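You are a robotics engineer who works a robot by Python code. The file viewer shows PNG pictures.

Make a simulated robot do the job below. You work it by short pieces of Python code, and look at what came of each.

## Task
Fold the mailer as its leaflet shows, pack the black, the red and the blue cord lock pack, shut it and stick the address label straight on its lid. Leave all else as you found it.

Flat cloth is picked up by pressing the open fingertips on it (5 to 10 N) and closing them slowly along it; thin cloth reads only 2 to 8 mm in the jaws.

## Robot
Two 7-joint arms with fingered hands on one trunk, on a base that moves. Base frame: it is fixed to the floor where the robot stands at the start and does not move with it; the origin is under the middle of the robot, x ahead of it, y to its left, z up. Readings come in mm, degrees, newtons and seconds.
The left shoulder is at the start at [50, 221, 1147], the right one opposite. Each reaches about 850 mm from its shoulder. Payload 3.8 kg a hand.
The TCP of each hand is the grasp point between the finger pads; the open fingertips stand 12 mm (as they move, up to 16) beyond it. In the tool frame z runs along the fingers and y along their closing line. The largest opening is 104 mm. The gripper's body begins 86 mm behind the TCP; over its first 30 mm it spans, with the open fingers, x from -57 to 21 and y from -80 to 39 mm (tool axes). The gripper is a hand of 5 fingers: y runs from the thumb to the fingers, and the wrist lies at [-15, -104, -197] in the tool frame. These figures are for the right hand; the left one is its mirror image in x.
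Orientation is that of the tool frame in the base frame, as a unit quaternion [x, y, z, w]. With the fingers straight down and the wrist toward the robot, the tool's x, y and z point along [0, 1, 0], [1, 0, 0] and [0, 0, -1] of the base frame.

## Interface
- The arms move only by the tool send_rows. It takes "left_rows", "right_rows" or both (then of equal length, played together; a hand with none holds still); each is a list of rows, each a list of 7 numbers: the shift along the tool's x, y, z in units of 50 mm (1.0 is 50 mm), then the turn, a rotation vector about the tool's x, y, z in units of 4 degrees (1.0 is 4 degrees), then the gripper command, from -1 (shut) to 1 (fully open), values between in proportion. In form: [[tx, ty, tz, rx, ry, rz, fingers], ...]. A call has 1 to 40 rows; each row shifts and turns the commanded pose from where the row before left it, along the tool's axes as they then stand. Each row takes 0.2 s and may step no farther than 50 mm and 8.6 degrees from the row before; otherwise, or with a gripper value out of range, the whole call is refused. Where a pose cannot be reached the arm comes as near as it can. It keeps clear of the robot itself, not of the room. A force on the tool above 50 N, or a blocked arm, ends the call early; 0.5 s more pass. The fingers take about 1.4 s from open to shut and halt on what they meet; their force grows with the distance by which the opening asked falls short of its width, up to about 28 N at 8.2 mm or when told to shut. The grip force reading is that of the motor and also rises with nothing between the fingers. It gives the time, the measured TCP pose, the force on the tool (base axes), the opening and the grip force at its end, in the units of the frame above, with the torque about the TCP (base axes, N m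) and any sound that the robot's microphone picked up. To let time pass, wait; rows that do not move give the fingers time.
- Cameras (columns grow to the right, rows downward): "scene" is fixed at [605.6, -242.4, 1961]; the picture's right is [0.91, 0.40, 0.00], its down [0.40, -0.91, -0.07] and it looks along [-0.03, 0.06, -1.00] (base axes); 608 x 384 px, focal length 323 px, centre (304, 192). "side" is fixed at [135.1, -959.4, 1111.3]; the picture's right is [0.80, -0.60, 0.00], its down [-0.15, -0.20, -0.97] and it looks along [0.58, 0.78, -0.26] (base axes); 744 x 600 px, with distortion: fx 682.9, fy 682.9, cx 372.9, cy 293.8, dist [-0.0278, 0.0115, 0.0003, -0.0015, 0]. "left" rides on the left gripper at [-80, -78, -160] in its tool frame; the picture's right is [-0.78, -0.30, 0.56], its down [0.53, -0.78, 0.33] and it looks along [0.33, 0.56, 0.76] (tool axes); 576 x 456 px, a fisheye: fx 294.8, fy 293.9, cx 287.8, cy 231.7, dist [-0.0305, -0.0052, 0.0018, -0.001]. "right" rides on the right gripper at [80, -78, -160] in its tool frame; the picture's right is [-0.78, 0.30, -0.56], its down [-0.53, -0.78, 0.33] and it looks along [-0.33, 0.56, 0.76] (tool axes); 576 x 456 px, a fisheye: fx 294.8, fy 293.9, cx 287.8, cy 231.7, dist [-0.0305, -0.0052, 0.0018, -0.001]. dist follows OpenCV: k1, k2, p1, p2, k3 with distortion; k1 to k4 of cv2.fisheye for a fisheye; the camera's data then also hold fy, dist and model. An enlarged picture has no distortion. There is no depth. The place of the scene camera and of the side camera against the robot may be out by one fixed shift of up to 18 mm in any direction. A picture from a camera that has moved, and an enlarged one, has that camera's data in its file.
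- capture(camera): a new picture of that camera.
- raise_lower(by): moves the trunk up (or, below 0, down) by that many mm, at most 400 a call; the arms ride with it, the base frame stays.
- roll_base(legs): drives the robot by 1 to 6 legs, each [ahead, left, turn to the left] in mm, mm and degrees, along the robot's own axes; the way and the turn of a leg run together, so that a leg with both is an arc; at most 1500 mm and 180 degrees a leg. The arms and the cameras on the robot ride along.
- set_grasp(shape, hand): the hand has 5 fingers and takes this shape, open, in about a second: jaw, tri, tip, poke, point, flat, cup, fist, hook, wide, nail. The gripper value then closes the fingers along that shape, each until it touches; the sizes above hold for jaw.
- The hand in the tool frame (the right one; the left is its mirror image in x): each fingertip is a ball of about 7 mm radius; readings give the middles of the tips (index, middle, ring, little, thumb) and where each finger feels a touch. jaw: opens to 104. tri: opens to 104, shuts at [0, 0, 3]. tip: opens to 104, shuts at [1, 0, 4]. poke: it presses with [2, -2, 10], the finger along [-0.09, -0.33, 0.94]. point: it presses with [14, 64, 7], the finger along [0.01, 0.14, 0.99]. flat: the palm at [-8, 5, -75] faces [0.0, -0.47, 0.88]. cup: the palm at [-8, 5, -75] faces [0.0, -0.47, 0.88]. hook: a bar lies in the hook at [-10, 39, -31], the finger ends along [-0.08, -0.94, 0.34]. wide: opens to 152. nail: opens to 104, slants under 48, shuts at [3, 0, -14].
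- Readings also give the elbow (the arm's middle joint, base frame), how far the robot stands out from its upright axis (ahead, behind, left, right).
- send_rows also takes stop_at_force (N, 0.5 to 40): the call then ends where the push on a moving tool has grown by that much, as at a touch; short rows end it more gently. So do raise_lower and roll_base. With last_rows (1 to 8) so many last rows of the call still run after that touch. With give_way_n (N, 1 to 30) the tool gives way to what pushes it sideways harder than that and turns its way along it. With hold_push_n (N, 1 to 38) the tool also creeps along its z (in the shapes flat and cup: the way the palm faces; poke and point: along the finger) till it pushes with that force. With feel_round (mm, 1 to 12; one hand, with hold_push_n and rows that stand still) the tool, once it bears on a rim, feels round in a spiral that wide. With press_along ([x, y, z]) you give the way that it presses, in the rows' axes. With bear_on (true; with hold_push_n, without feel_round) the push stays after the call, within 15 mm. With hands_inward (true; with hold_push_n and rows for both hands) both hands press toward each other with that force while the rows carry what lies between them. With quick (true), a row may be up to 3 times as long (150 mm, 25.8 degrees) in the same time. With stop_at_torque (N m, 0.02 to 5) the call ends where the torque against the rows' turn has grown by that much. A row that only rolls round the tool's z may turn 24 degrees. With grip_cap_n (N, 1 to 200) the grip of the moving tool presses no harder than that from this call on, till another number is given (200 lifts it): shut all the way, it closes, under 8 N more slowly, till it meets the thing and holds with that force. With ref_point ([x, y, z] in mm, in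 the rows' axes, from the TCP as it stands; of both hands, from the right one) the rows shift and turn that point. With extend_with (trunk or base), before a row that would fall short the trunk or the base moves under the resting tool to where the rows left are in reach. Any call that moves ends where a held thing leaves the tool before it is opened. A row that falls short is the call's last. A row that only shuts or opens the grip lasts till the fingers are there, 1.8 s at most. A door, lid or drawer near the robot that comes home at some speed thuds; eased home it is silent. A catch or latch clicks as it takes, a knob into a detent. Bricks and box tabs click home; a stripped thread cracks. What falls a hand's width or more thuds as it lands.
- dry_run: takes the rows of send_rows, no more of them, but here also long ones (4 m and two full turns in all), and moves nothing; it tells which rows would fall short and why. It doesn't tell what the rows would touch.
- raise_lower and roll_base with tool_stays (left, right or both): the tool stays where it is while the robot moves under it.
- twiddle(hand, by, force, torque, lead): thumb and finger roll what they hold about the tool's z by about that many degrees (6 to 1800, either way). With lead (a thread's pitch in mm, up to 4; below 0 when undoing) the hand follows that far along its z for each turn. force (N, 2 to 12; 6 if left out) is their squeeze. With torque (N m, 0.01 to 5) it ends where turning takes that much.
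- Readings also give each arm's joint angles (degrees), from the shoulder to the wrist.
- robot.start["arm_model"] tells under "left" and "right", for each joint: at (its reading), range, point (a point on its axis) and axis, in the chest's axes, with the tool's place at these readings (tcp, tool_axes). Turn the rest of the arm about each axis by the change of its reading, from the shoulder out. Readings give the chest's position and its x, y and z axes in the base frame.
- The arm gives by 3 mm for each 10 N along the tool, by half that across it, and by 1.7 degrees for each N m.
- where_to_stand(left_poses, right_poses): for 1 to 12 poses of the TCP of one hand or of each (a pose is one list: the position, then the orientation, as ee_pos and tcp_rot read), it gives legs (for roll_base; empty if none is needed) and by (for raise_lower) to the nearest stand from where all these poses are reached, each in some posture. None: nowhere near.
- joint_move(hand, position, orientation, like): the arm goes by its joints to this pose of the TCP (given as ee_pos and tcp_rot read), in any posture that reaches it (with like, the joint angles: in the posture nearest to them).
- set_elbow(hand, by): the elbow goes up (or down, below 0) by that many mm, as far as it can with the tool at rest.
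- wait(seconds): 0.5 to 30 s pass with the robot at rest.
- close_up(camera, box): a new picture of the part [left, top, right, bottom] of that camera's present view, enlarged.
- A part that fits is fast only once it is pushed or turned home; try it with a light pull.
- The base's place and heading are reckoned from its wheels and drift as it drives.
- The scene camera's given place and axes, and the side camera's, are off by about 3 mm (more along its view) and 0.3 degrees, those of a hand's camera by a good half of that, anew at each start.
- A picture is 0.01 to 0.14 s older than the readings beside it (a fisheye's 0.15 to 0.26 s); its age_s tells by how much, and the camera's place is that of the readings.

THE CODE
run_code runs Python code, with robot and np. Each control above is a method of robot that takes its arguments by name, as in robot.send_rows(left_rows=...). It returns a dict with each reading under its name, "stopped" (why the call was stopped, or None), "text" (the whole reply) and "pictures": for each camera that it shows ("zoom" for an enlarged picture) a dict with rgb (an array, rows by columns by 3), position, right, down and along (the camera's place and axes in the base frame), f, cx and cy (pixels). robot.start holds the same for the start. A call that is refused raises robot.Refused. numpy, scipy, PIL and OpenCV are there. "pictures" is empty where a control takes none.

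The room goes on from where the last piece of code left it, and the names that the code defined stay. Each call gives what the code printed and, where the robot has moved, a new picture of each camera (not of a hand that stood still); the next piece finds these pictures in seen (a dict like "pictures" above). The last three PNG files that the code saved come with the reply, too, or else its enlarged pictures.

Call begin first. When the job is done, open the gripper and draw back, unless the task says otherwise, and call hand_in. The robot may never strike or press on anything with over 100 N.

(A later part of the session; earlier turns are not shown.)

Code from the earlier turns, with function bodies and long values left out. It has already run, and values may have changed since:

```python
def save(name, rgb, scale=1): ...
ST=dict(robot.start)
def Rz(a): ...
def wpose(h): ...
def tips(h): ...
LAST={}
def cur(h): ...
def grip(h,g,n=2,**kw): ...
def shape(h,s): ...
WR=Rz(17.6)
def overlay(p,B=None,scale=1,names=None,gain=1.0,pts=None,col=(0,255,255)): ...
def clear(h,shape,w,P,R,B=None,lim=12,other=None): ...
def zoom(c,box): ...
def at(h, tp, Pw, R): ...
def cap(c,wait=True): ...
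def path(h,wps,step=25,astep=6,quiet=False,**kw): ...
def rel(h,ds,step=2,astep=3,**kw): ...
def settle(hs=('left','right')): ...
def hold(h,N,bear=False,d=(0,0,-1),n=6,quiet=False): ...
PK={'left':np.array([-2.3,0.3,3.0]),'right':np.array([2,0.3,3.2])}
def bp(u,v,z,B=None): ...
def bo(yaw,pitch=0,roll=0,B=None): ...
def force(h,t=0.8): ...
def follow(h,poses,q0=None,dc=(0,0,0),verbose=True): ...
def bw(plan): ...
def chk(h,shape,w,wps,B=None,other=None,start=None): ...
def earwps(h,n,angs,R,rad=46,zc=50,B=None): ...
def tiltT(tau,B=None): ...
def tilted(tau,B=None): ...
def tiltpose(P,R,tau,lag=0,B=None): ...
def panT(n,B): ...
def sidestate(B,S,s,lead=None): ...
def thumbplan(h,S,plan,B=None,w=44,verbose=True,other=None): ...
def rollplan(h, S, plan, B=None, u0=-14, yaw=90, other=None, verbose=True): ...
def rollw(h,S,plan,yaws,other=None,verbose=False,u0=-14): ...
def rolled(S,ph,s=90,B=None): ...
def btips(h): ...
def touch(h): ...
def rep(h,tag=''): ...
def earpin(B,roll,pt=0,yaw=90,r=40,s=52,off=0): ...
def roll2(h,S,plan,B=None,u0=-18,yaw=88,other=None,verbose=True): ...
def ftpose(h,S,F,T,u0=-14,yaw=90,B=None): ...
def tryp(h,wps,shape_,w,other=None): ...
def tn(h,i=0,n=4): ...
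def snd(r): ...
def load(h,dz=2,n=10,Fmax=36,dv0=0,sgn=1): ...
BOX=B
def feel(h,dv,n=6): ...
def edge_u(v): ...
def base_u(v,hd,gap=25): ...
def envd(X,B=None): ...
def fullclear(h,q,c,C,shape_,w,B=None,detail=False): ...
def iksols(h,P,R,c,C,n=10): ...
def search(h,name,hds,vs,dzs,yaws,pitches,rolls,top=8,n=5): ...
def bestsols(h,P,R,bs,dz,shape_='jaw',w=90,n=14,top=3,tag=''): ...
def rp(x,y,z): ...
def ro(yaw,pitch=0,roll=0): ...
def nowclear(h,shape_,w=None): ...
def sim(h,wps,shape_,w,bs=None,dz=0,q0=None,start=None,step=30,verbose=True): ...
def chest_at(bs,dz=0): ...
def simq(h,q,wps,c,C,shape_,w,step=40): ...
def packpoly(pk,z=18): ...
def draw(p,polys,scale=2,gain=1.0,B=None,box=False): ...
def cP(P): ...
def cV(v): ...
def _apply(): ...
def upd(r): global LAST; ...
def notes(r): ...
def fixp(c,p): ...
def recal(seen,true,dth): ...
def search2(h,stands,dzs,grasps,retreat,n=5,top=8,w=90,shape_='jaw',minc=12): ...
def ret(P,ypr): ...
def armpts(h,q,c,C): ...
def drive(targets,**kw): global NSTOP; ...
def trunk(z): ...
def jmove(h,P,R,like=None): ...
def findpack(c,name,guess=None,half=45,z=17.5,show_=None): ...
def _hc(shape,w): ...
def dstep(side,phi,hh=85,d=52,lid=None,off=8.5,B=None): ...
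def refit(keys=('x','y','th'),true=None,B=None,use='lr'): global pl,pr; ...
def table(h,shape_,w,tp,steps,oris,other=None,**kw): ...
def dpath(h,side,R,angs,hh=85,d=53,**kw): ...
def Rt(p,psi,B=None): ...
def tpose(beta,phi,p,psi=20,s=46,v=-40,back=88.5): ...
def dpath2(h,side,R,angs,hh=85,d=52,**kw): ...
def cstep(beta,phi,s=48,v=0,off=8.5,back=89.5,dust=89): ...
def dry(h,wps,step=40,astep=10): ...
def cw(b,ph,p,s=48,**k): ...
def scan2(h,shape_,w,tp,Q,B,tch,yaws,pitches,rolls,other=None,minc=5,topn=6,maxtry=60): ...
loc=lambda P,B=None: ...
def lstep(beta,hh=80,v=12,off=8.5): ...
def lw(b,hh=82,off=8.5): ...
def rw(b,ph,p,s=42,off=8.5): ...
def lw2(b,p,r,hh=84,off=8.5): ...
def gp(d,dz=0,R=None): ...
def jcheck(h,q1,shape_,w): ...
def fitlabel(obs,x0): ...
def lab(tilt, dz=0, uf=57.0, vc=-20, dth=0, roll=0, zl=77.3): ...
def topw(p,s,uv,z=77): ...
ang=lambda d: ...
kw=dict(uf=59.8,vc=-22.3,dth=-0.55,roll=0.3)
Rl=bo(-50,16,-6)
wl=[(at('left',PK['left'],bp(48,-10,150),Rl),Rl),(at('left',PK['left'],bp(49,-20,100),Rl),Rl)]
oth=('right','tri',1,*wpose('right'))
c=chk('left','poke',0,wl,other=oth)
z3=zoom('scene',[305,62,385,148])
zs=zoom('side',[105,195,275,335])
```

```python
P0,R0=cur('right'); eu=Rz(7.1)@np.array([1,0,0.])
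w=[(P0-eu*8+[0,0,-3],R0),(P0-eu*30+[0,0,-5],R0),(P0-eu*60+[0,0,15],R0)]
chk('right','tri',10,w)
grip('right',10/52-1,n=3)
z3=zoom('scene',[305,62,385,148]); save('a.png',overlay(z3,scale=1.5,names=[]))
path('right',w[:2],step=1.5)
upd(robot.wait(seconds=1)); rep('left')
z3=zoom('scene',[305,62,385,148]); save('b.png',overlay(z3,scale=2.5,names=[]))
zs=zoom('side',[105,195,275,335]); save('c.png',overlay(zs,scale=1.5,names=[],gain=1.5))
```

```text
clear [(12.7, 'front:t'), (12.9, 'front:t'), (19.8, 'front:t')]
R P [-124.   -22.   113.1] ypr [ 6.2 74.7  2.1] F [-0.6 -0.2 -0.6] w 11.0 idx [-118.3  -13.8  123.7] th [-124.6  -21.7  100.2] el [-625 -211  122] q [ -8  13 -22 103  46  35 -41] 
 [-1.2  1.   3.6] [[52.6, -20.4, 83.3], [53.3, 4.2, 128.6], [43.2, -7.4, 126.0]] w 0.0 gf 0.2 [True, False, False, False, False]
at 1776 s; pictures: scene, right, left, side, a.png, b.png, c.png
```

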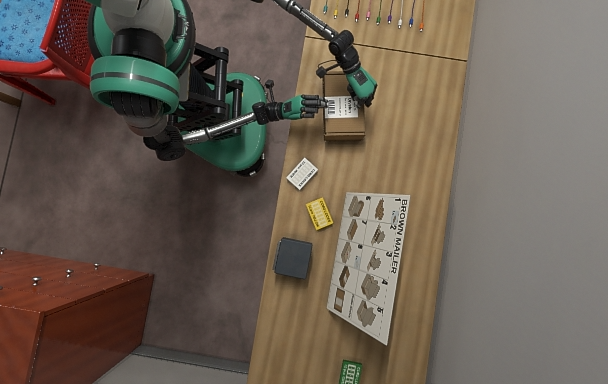

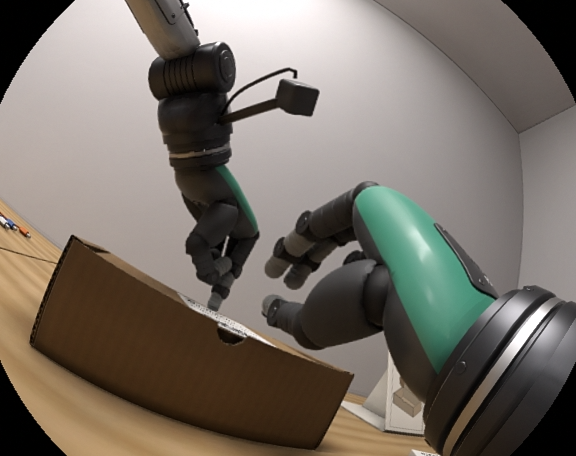

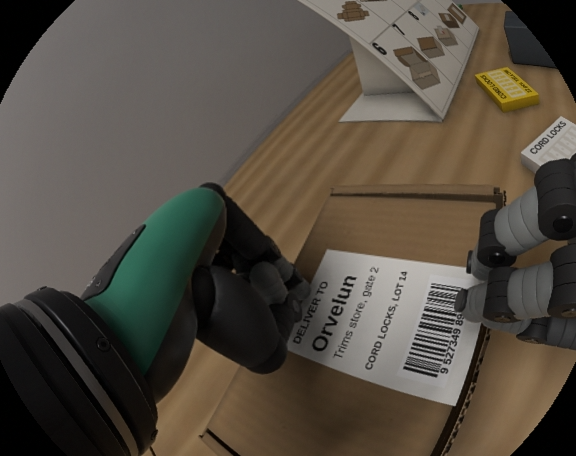

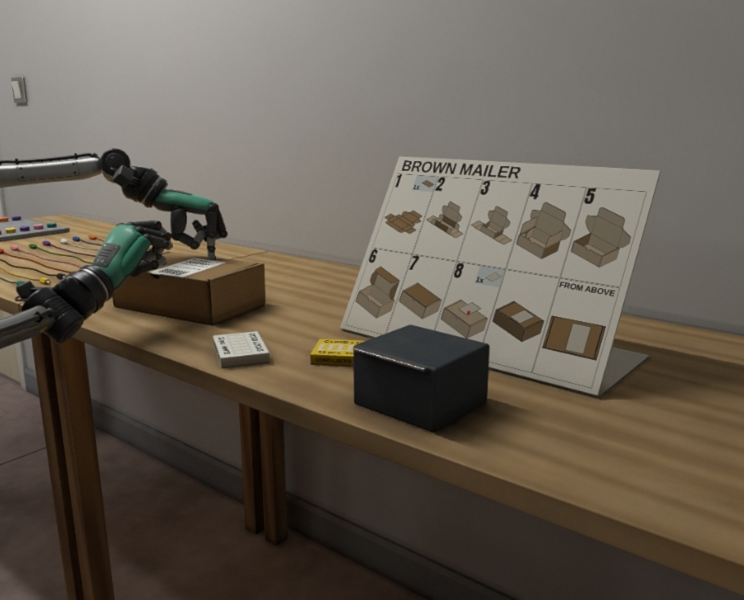

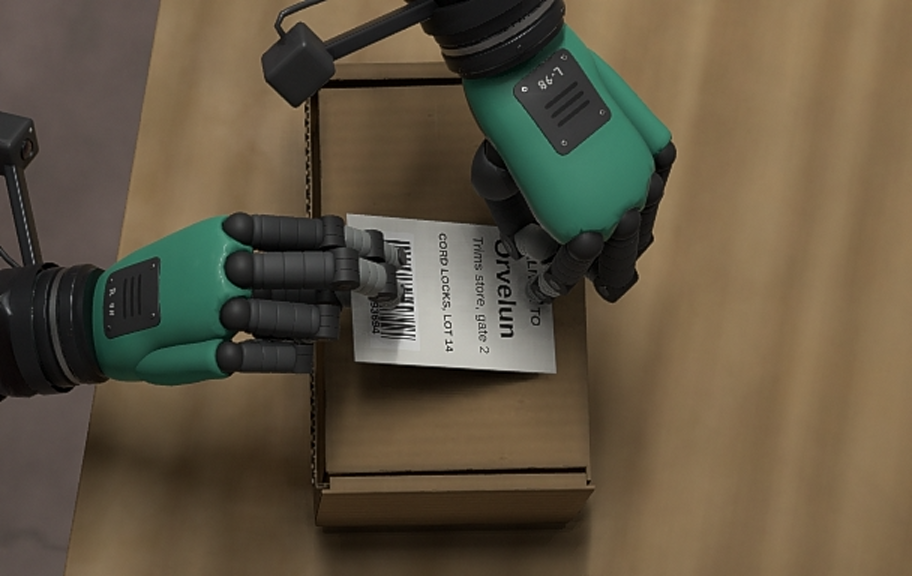

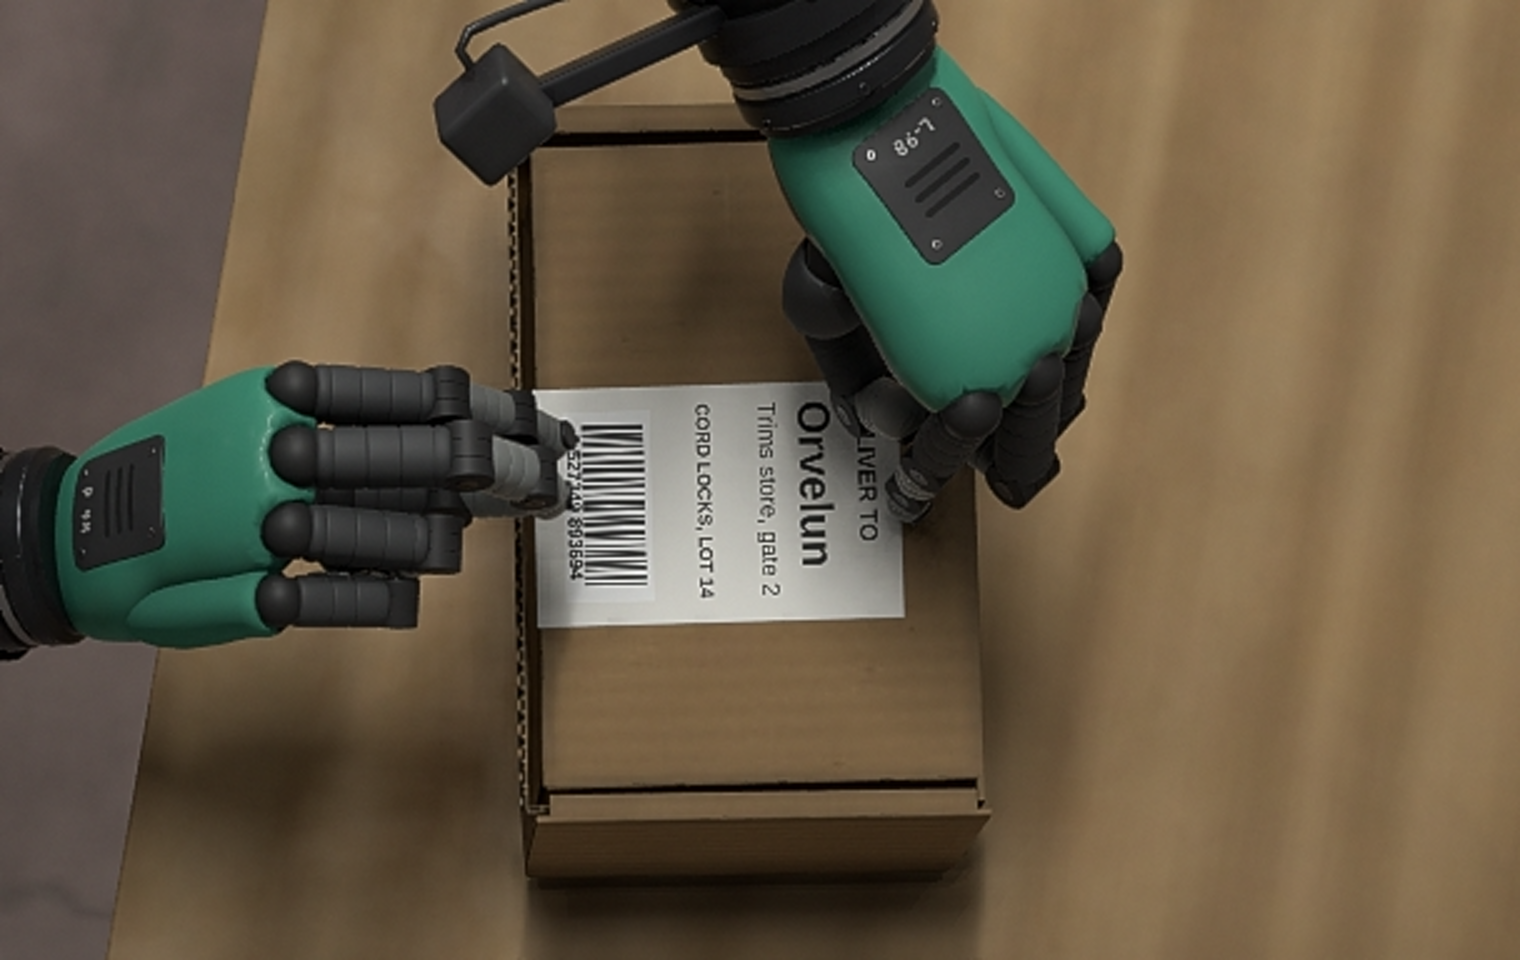

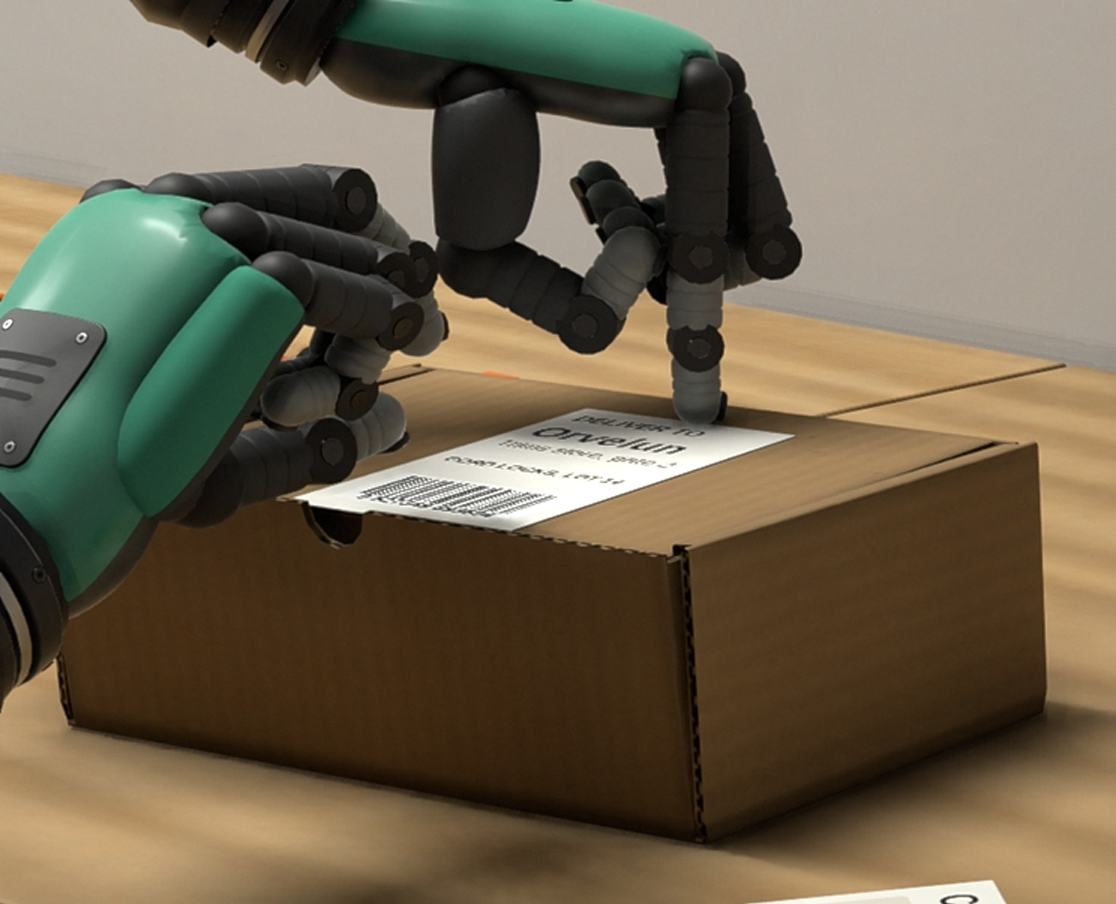

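```python
rel('left',[0,0,9],step=1.5,quiet=True); settle(('left',))
path('right',[w[2],(w[2][0]-eu*30+[0,-20,30],w[2][1])],step=10,quiet=True)
pl=cap('left')
zl=zoom('left',[395,330,505,440]); save('a.png',np.clip(zl['rgb']*1.3,0,255),1.6)
zl2=zoom('left',[250,200,520,450]); save('b.png',np.clip(zl2['rgb']*1.3,0,255),1.8)
z3=zoom('scene',[318,88,368,126]); save('c.png',z3['rgb'],2)
```

```text
off by [-0.5 -0.6 -6.4]
at 1781 s; pictures: scene, right, left, side, a.png, b.png, c.png
```

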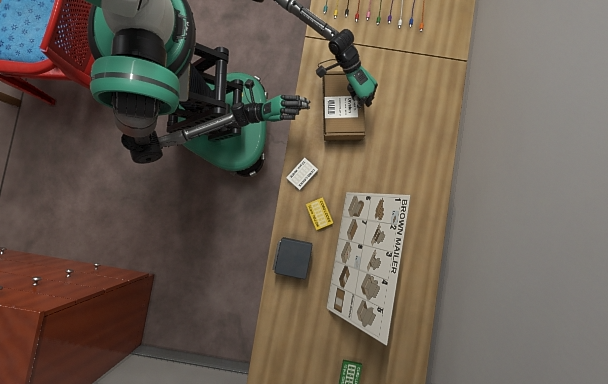

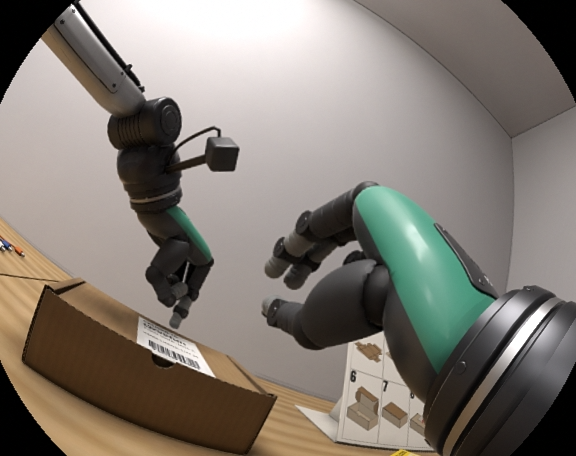

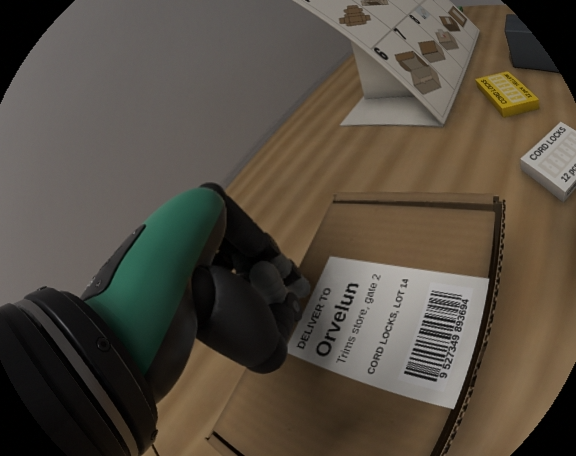

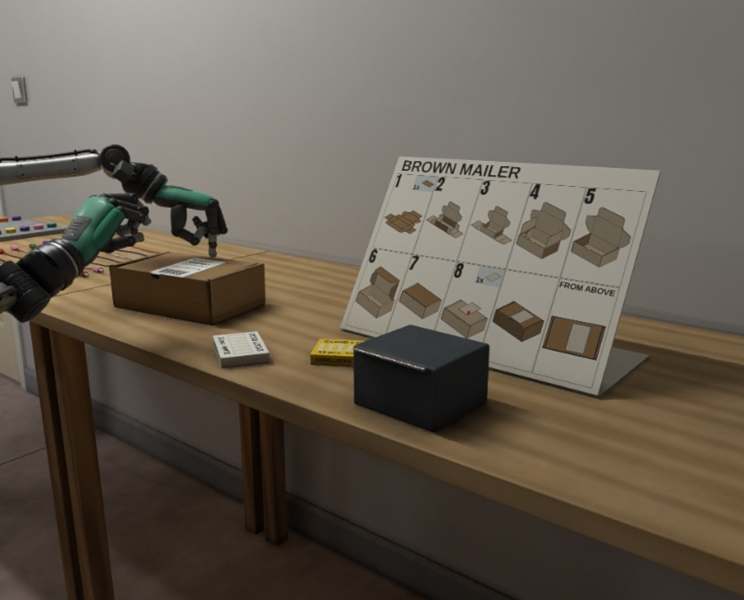

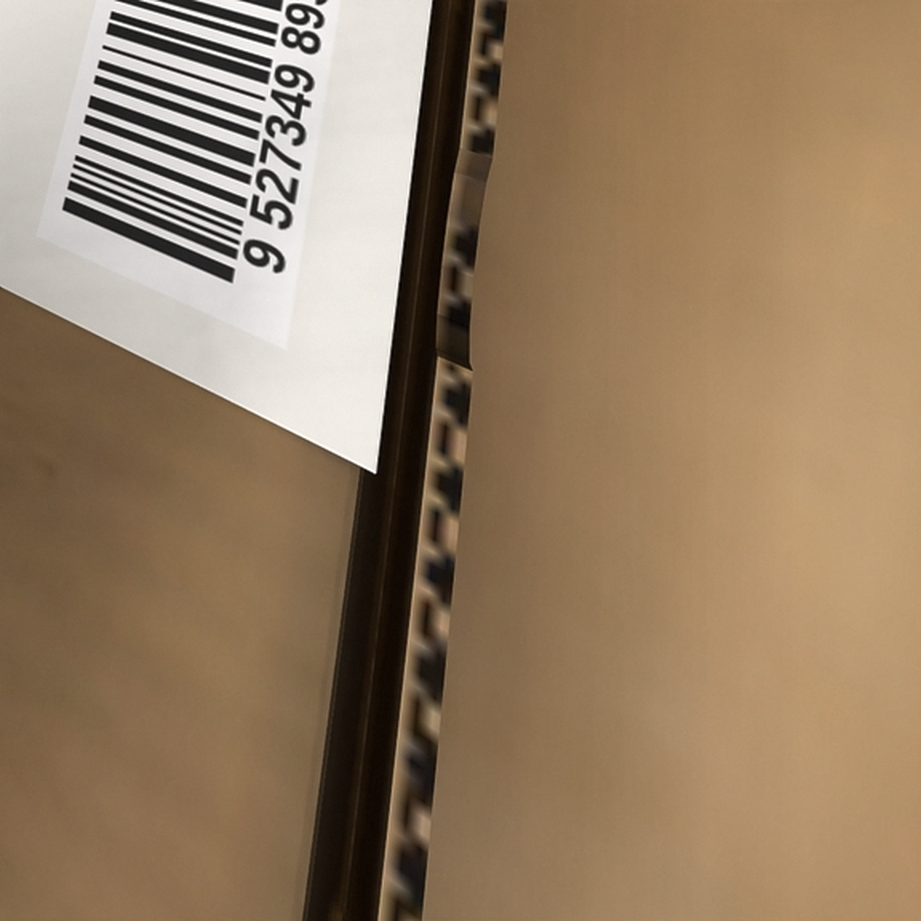

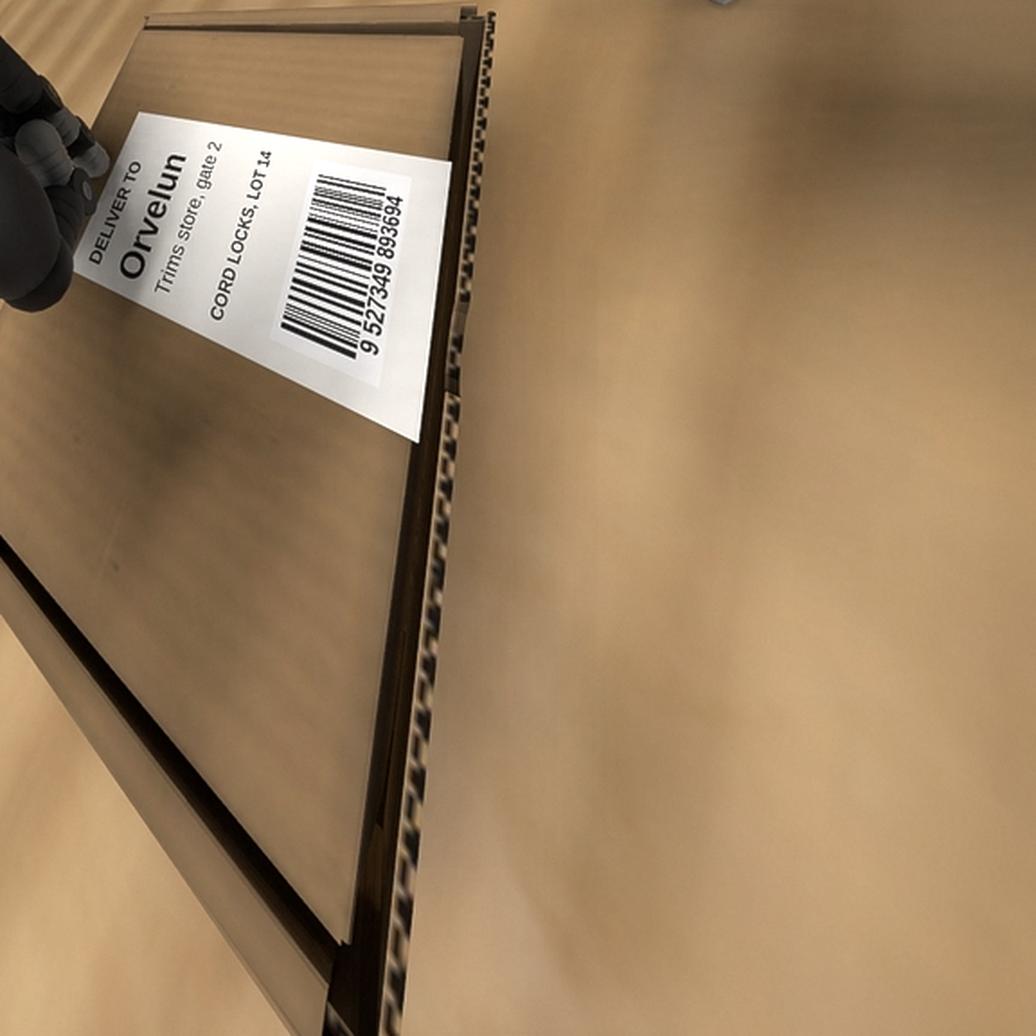

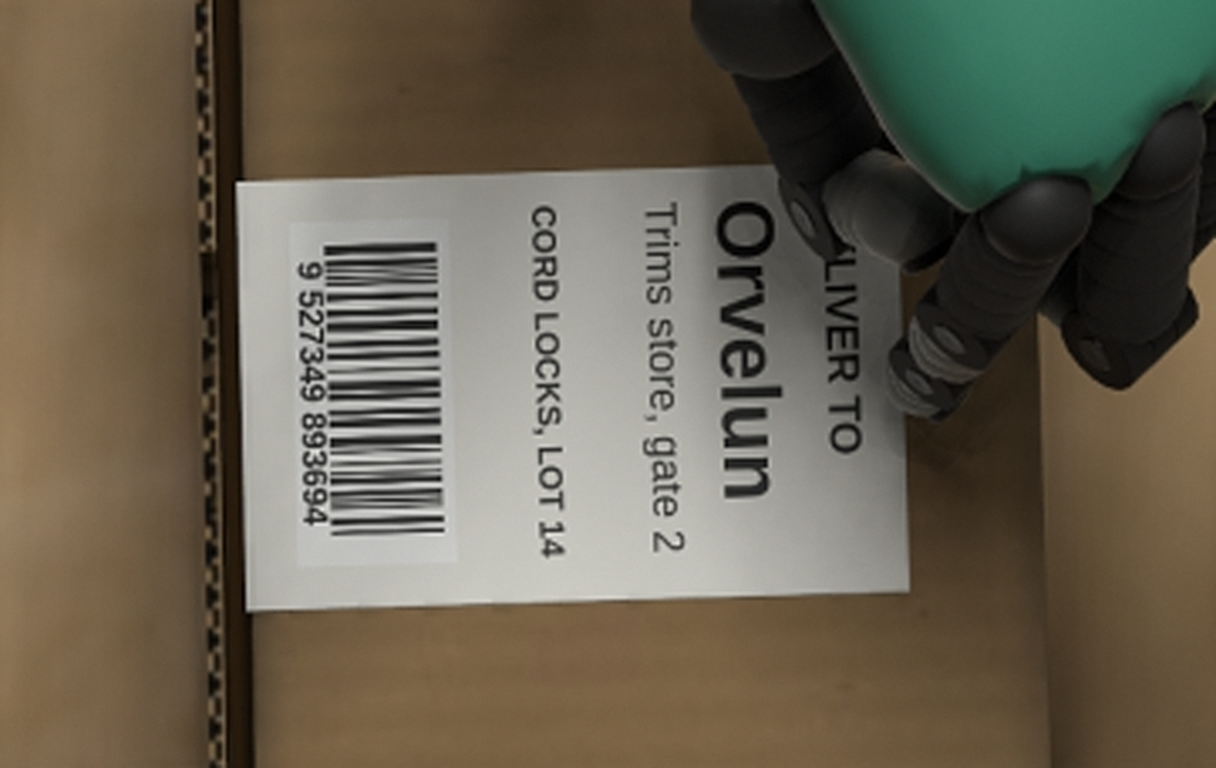

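```python
P0,R0=cur('left')
path('left',[(P0+[0,10,50],R0),(at('left',PK['left'],bp(10,125,200),bo(-50,16,-6)),bo(-50,16,-6))],step=15,quiet=True)
Rf=bo(0,10,0)
w=[(cur('right')[0]+[30,0,50],bo(0,45,0)),(bp(-80,-10,190),Rf)]
chk('right','tri',10,w,other=('left','poke',0,*wpose('left'))); sim('right',w,'tri',10)
path('right',w,step=15,astep=4)
shape('right','flat'); print(ST['right_fingertips']); print(btips('right'))
```

```text
clear [(89.9, 'front:t'), (68.2, 'hand:cam')]
[-153.  -50.  212.] (92.1, 'box:t') err 0.0 mg 3 [-10   3 -10 141 -11 -43   9] el [-641. -164.  117.]
[-136.  -13.  190.] (100.8, 'box:t') err 0.0 mg 4 [ 28  17 -24 125   6 -94  28] el [-453. -218.  154.]
off by [-14.9 -31.4  19.5]
  > right hand out of reach, approached as far as the arm can: row 11 (row 11: joint 5 at its end (1 is at the shoulder); short by 5.0 mm and 4.0 degrees)
R P [-150.5  -44.   209.5] ypr [ 7.  39.8 -0.3] F [-0.9  0.1  0.9] w 10.9 idx [-140.3  -34.7  214.2] th [-158.2  -45.1  199.2] el [-537 -328  175] q [   8   40  -27  140  164   62 -129] 
[[12.3, 94.2, -23.0], [-11.2, 100.8, -14.4], [-31.9, 94.1, -19.2], [-56.0, 67.9, -29.0], [45.9, 54.2, -46.0]]
[[-41.3 -26.6 287.9]
 [-30.7 -50.2 285.6]
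 [-38.9 -70.9 285.1]
 [-65.3 -95.  275.8]
 [-86.7   6.9 279.6]]
at 1789 s; pictures: scene, right, left, side
```

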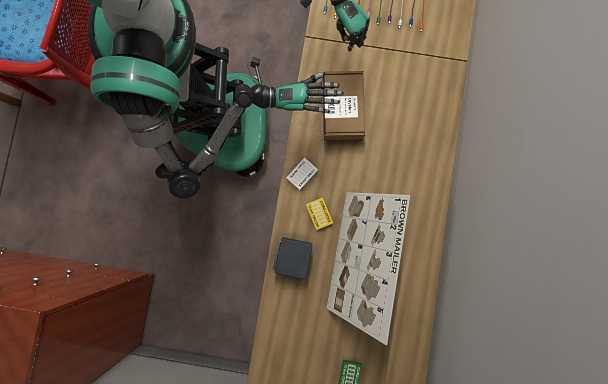

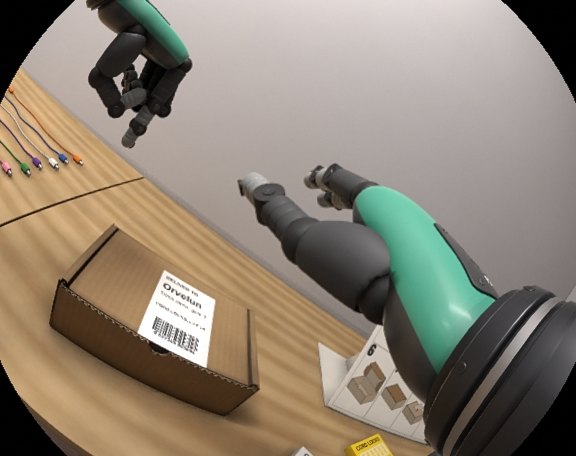

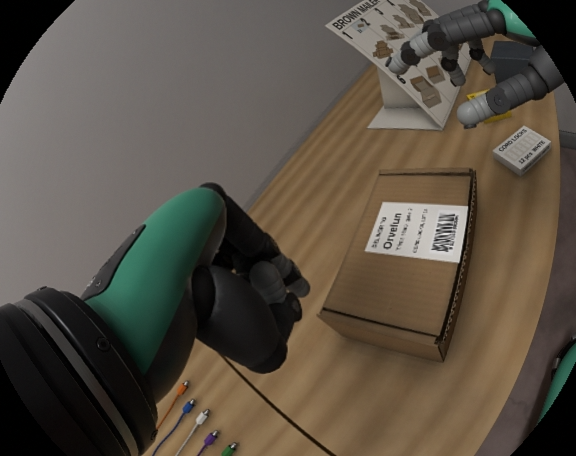

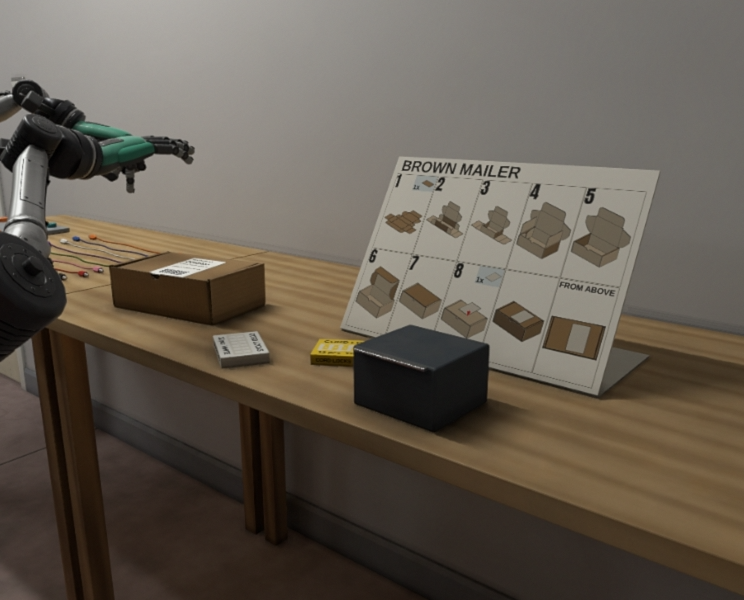

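```python
P0,R0=cur('left'); path('left',[(P0+[0,70,20],R0)],step=20,quiet=True)
Pv,Rv=bp(-75,-20,215),bo(0,22,0)
res=follow('right',[(Pv,Rv)],q0=[25,40,-35,128,-10,-70,50]); jcheck('right',res[0][0],'flat',0)
try: jmove('right',Pv,Rv,like=res[0][0])
except robot.Refused as ex: print(ex)
```

```text
[ 33  37 -34 131   9 -83  46] 0.0 0.0 el [-446. -305.  200.]
[-150.  -43.  209.] (187.1, 'box:t')
[-141.    9.  340.] (253.1, 'box:link')
[-197.   80.  400.] (259.2, 'disp:up')
[-247.  135.  365.] (249.5, 'disp:up')
[-240.  138.  281.] (241.0, 'disp:up')
[-187.   79.  219.] (198.6, 'box:f0')
[-129.  -22.  215.] (186.0, 'box:f0')
R P [-128.6  -22.2  215.4] ypr [ 7.4 21.9  0.1] F [ 0.1  0.6 -0.3] w 96.1 idx [-51.   -0.1 274.4] th [-98.   22.1 281. ] el [-430 -337  244] q [ 42  46 -44 131  14 -80  56]
at 1795 s; pictures: scene, right, left, side
```

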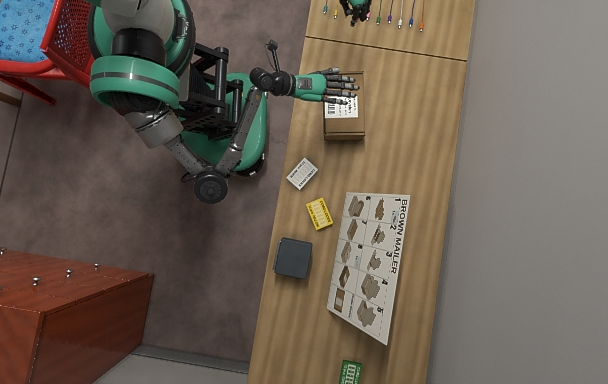

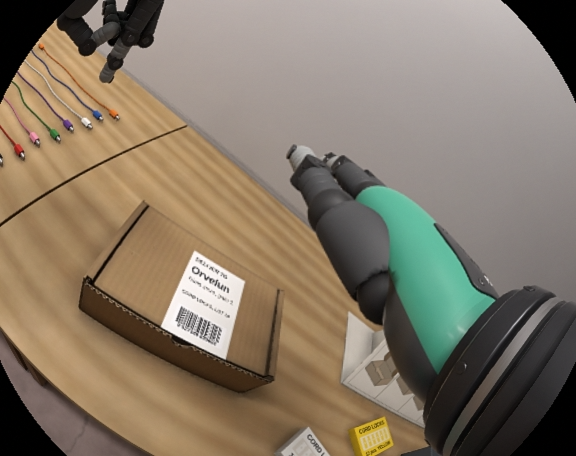

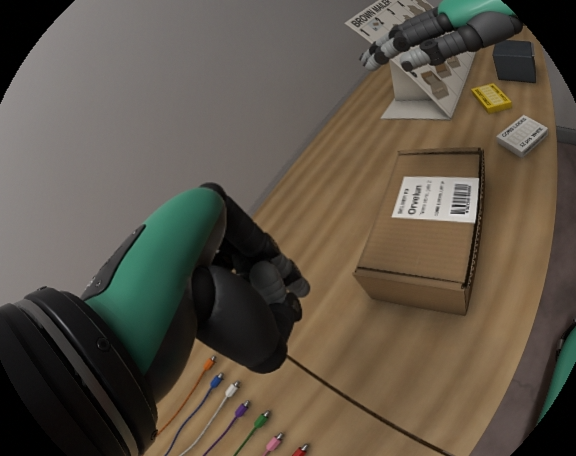

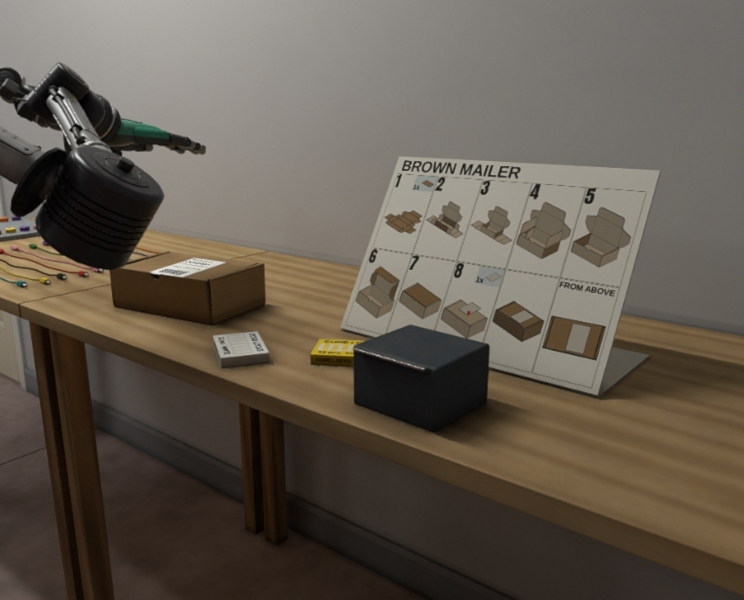

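```python
Rf=bo(0,12,0); MT=np.array([-11.2,100.8,-14.4])
w=[(at('right',MT,bp(16,-18.5,130),Rf),Rf),(at('right',MT,bp(16,-18.5,94),Rf),Rf)]
c=chk('right','flat',0,w,other=('left','poke',0,*wpose('left'))); sim('right',w,'flat',0); dry('right',w)
path('right',w,step=12,astep=3); upd(robot.wait(seconds=1)); print(btips('right'))
zs=zoom('side',[105,195,275,335]); save('b.png',overlay(zs,scale=1.5,names=[],gain=1.5,pts=tips('right')[1:2]))
z3=zoom('scene',[305,62,385,148]); save('a.png',overlay(z3,scale=2,names=[],pts=tips('right')[1:2]))
```

```text
clear [(51.1, 'lid:f1'), (15.1, 'lid:f1')]
[-135.  -10.   95.] (50.5, 'box:f1') err 0.0 mg 15 [ 39  44 -54 120  11 -73  60] el [-437. -327.  227.]
[-135.  -10.   59.] (14.6, 'box:f1') err 0.0 mg 25 [ 36  43 -56 117   7 -69  62] el [-446. -324.  217.]
5 every row is in reach
right fingertips at the last pose, as now bent (base frame): [[568.0, 159.0, 884.0], [586.0, 141.0, 881.0], [586.0, 119.0, 883.0], [573.0, 88.0, 890.0], [518.0, 169.0, 897.0]]
R P [-136.5   -9.7   58.2] ypr [ 6.9 12.1 -0. ] F [-1.3  0.2  0.1] w 96.1 idx [-49.9  13.  102.7] th [-95.1  35.7 116.6] el [-450 -317  206] q [ 34  42 -54 117   6 -70  60] 
[[  8.1   4.6 102.7]
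 [ 18.3 -18.6  99.8]
 [  9.9 -39.8 101.8]
 [-13.4 -62.5 109.3]
 [-33.8  32.7 116.6]]
at 1799 s; pictures: scene, right, side, b.png, a.png
```

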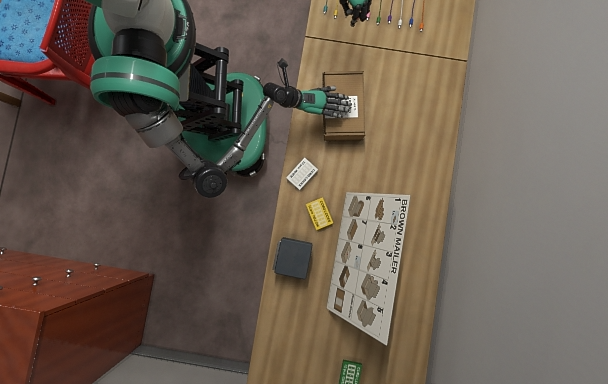

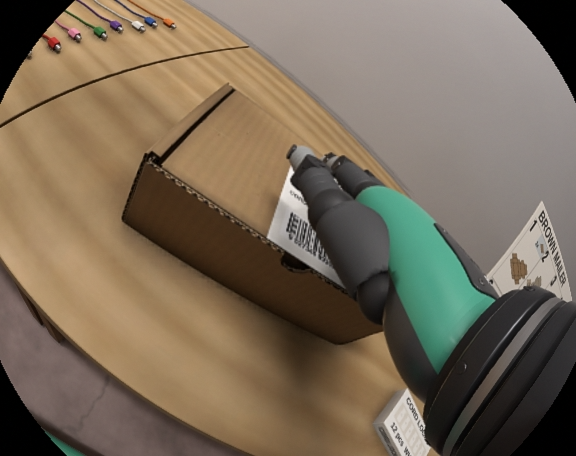

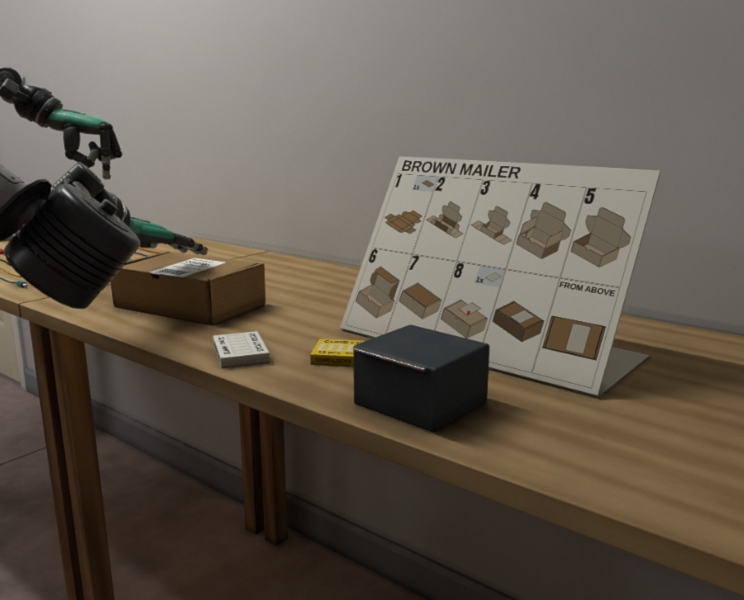

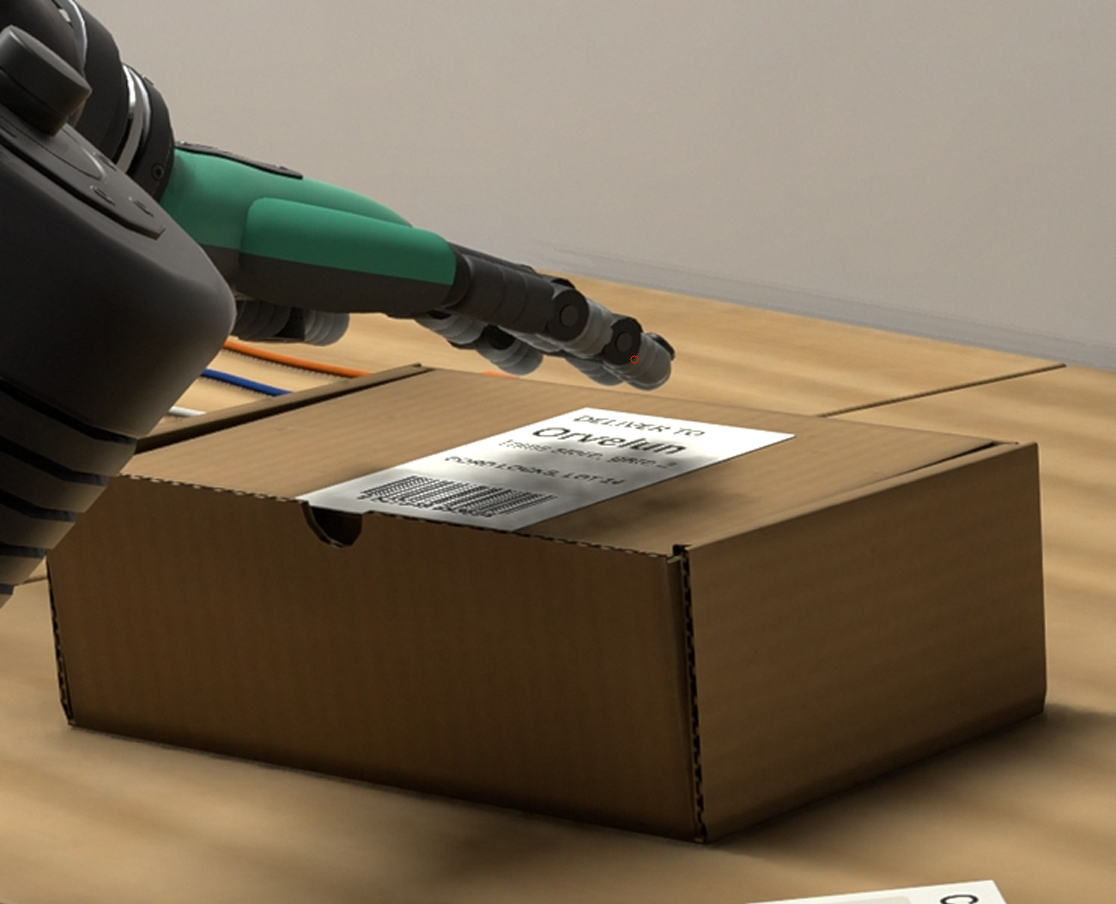

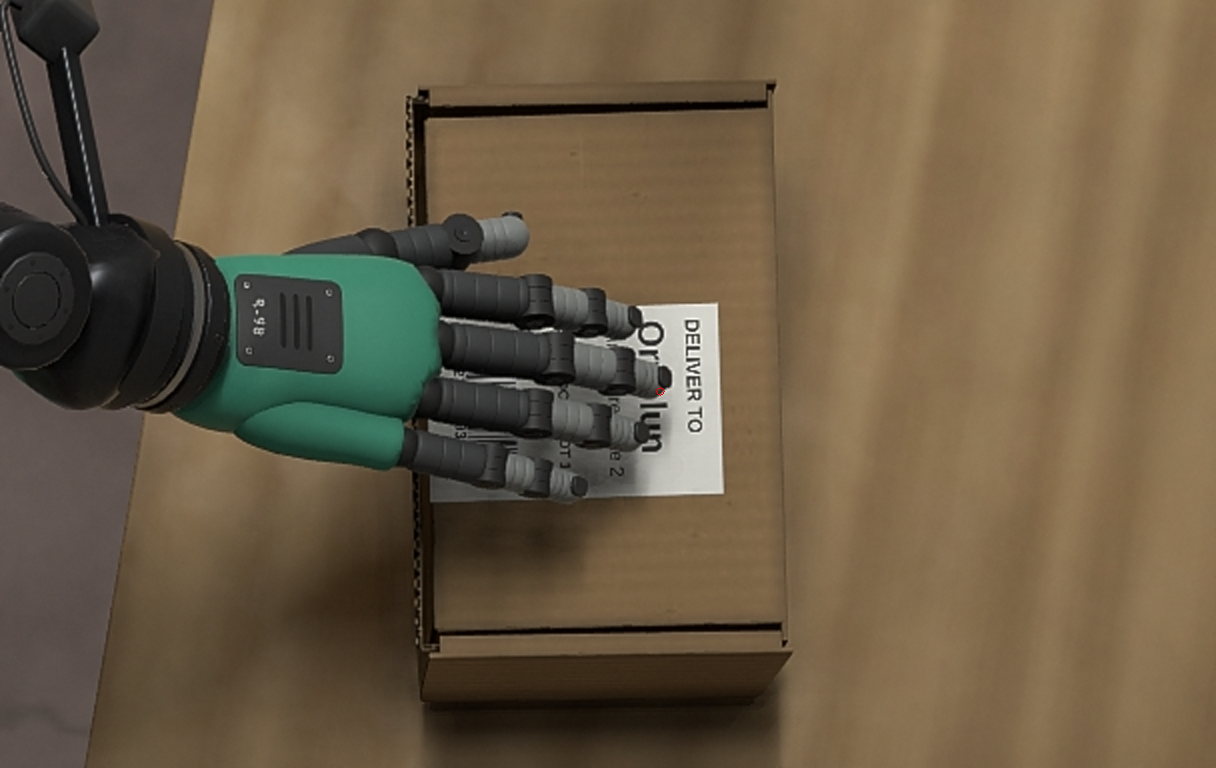

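```python
ev=Rz(7.1)@np.array([0,1,0.])
rel('right',-4*ev+[0,0,-9],step=2,quiet=True)
def touching(h): 
    t=LAST.get(h+'_touch'); return [i for i,x in enumerate(t) if x is not None] if t else []
for k in range(18):
    rel('right',[0,0,-0.8],step=1,quiet=True); upd(robot.wait(seconds=0.5))
    tt=touching('right'); print(k,btips('right')[1],tt,(WR.T@np.array(LAST['right_contact_force'])).round(1))
    if tt: break
if tt:
    rel('right',5*eu,step=0.7,quiet=True); upd(robot.wait(seconds=0.5)); print(btips('right')[1],touching('right'))
z3=zoom('scene',[305,62,385,148]); save('a.png',overlay(z3,scale=2,names=[],pts=tips('right')[1:2]))
```

```text
0 [ 20.  -21.1  90.5] [] [ 0.1  0.3 -0.3]
1 [ 18.9 -21.1  88.9] [] [-0.3  0.4  1. ]
2 [ 18.9 -21.   89. ] [] [-0.5 -0.9  0.7]
3 [ 19.7 -22.3  88. ] [] [-0.   0.3 -1. ]
4 [ 19.1 -22.4  87.5] [] [-0.1 -0.2 -0.6]
5 [ 18.8 -21.9  87.1] [] [-0.6 -1.1  0. ]
6 [ 18.8 -21.9  87.2] [] [-0.1  0.7  0. ]
7 [ 17.7 -22.6  84.8] [] [-0.3  0.1 -0.7]
8 [ 20.  -21.5  84.7] [] [-0.2 -0.5 -0.1]
9 [ 18.6 -22.   83.6] [] [-0.1 -0.4 -0.3]
10 [ 18.9 -21.9  81.1] [1] [ 0.2 -0.4  0. ]
[ 24.7 -21.8  83.7] [1]
at 1813 s; pictures: scene, right, side, a.png
```

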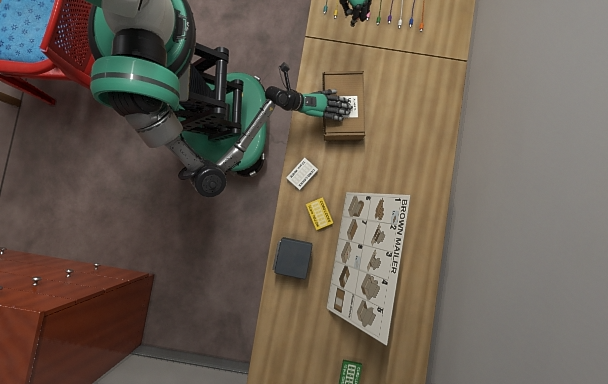

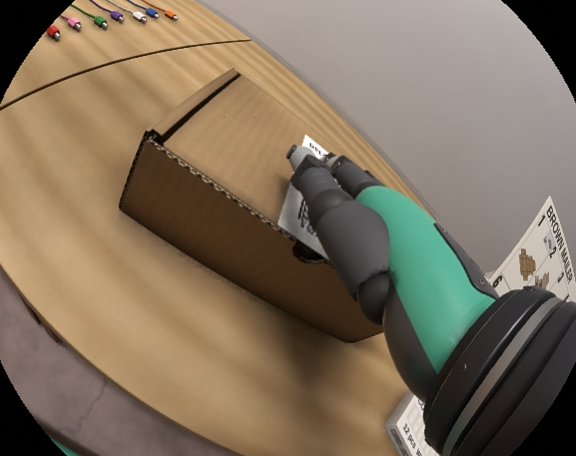

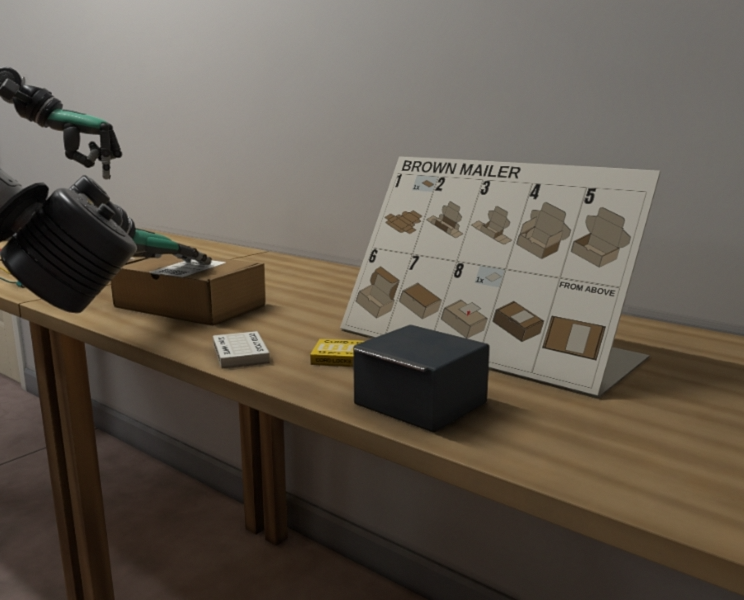

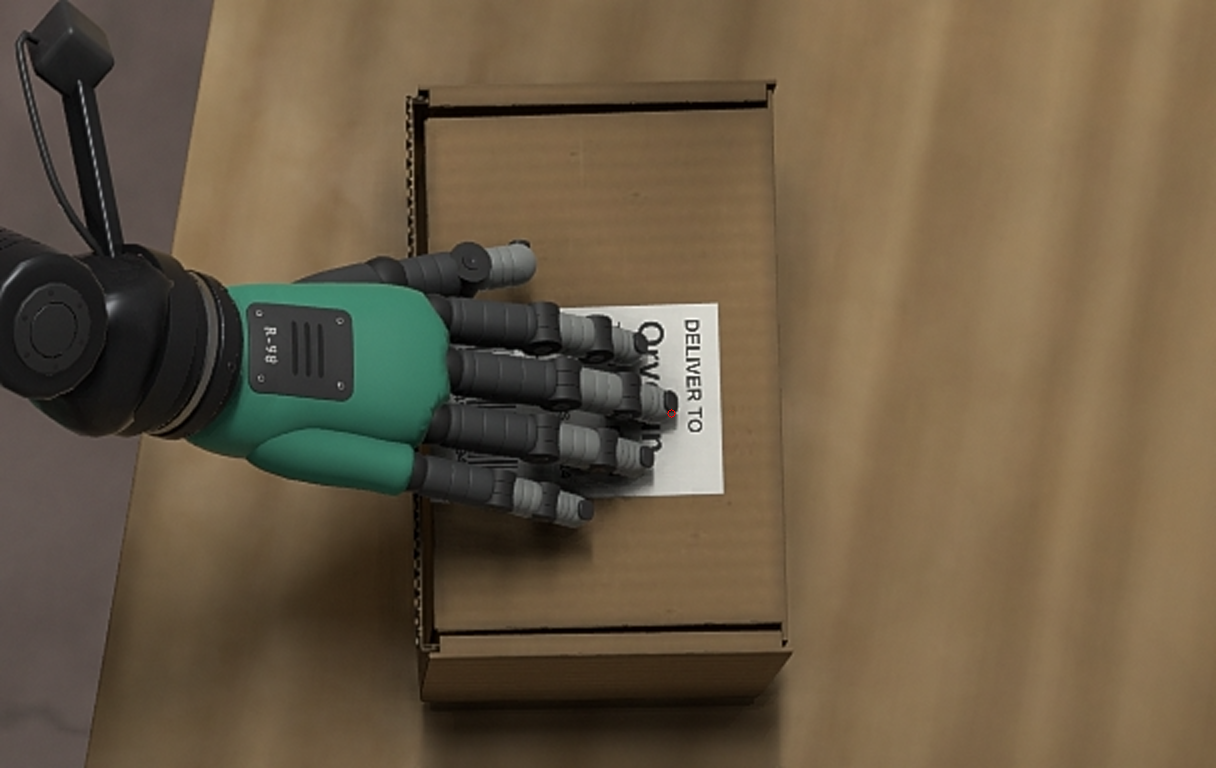

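```python
rel('right',[0,0,-1.2],step=0.6,quiet=True); upd(robot.wait(seconds=0.5)); print(btips('right')[1],touching('right'),force('right',2))
rel('right',7*eu,step=0.7,quiet=True); print(btips('right')[1],touching('right'),force('right',2))
z3=zoom('scene',[305,62,385,148]); save('a.png',overlay(z3,scale=2,names=[],pts=tips('right')[1:2]))
```

```text
[ 24.8 -19.2  82.4] [1] [1.2 0.5 1.3]
[ 32.3 -20.6  81.7] [1] [ 0.7 -0.5  1.4]
at 1821 s; pictures: scene, right, side, a.png
```

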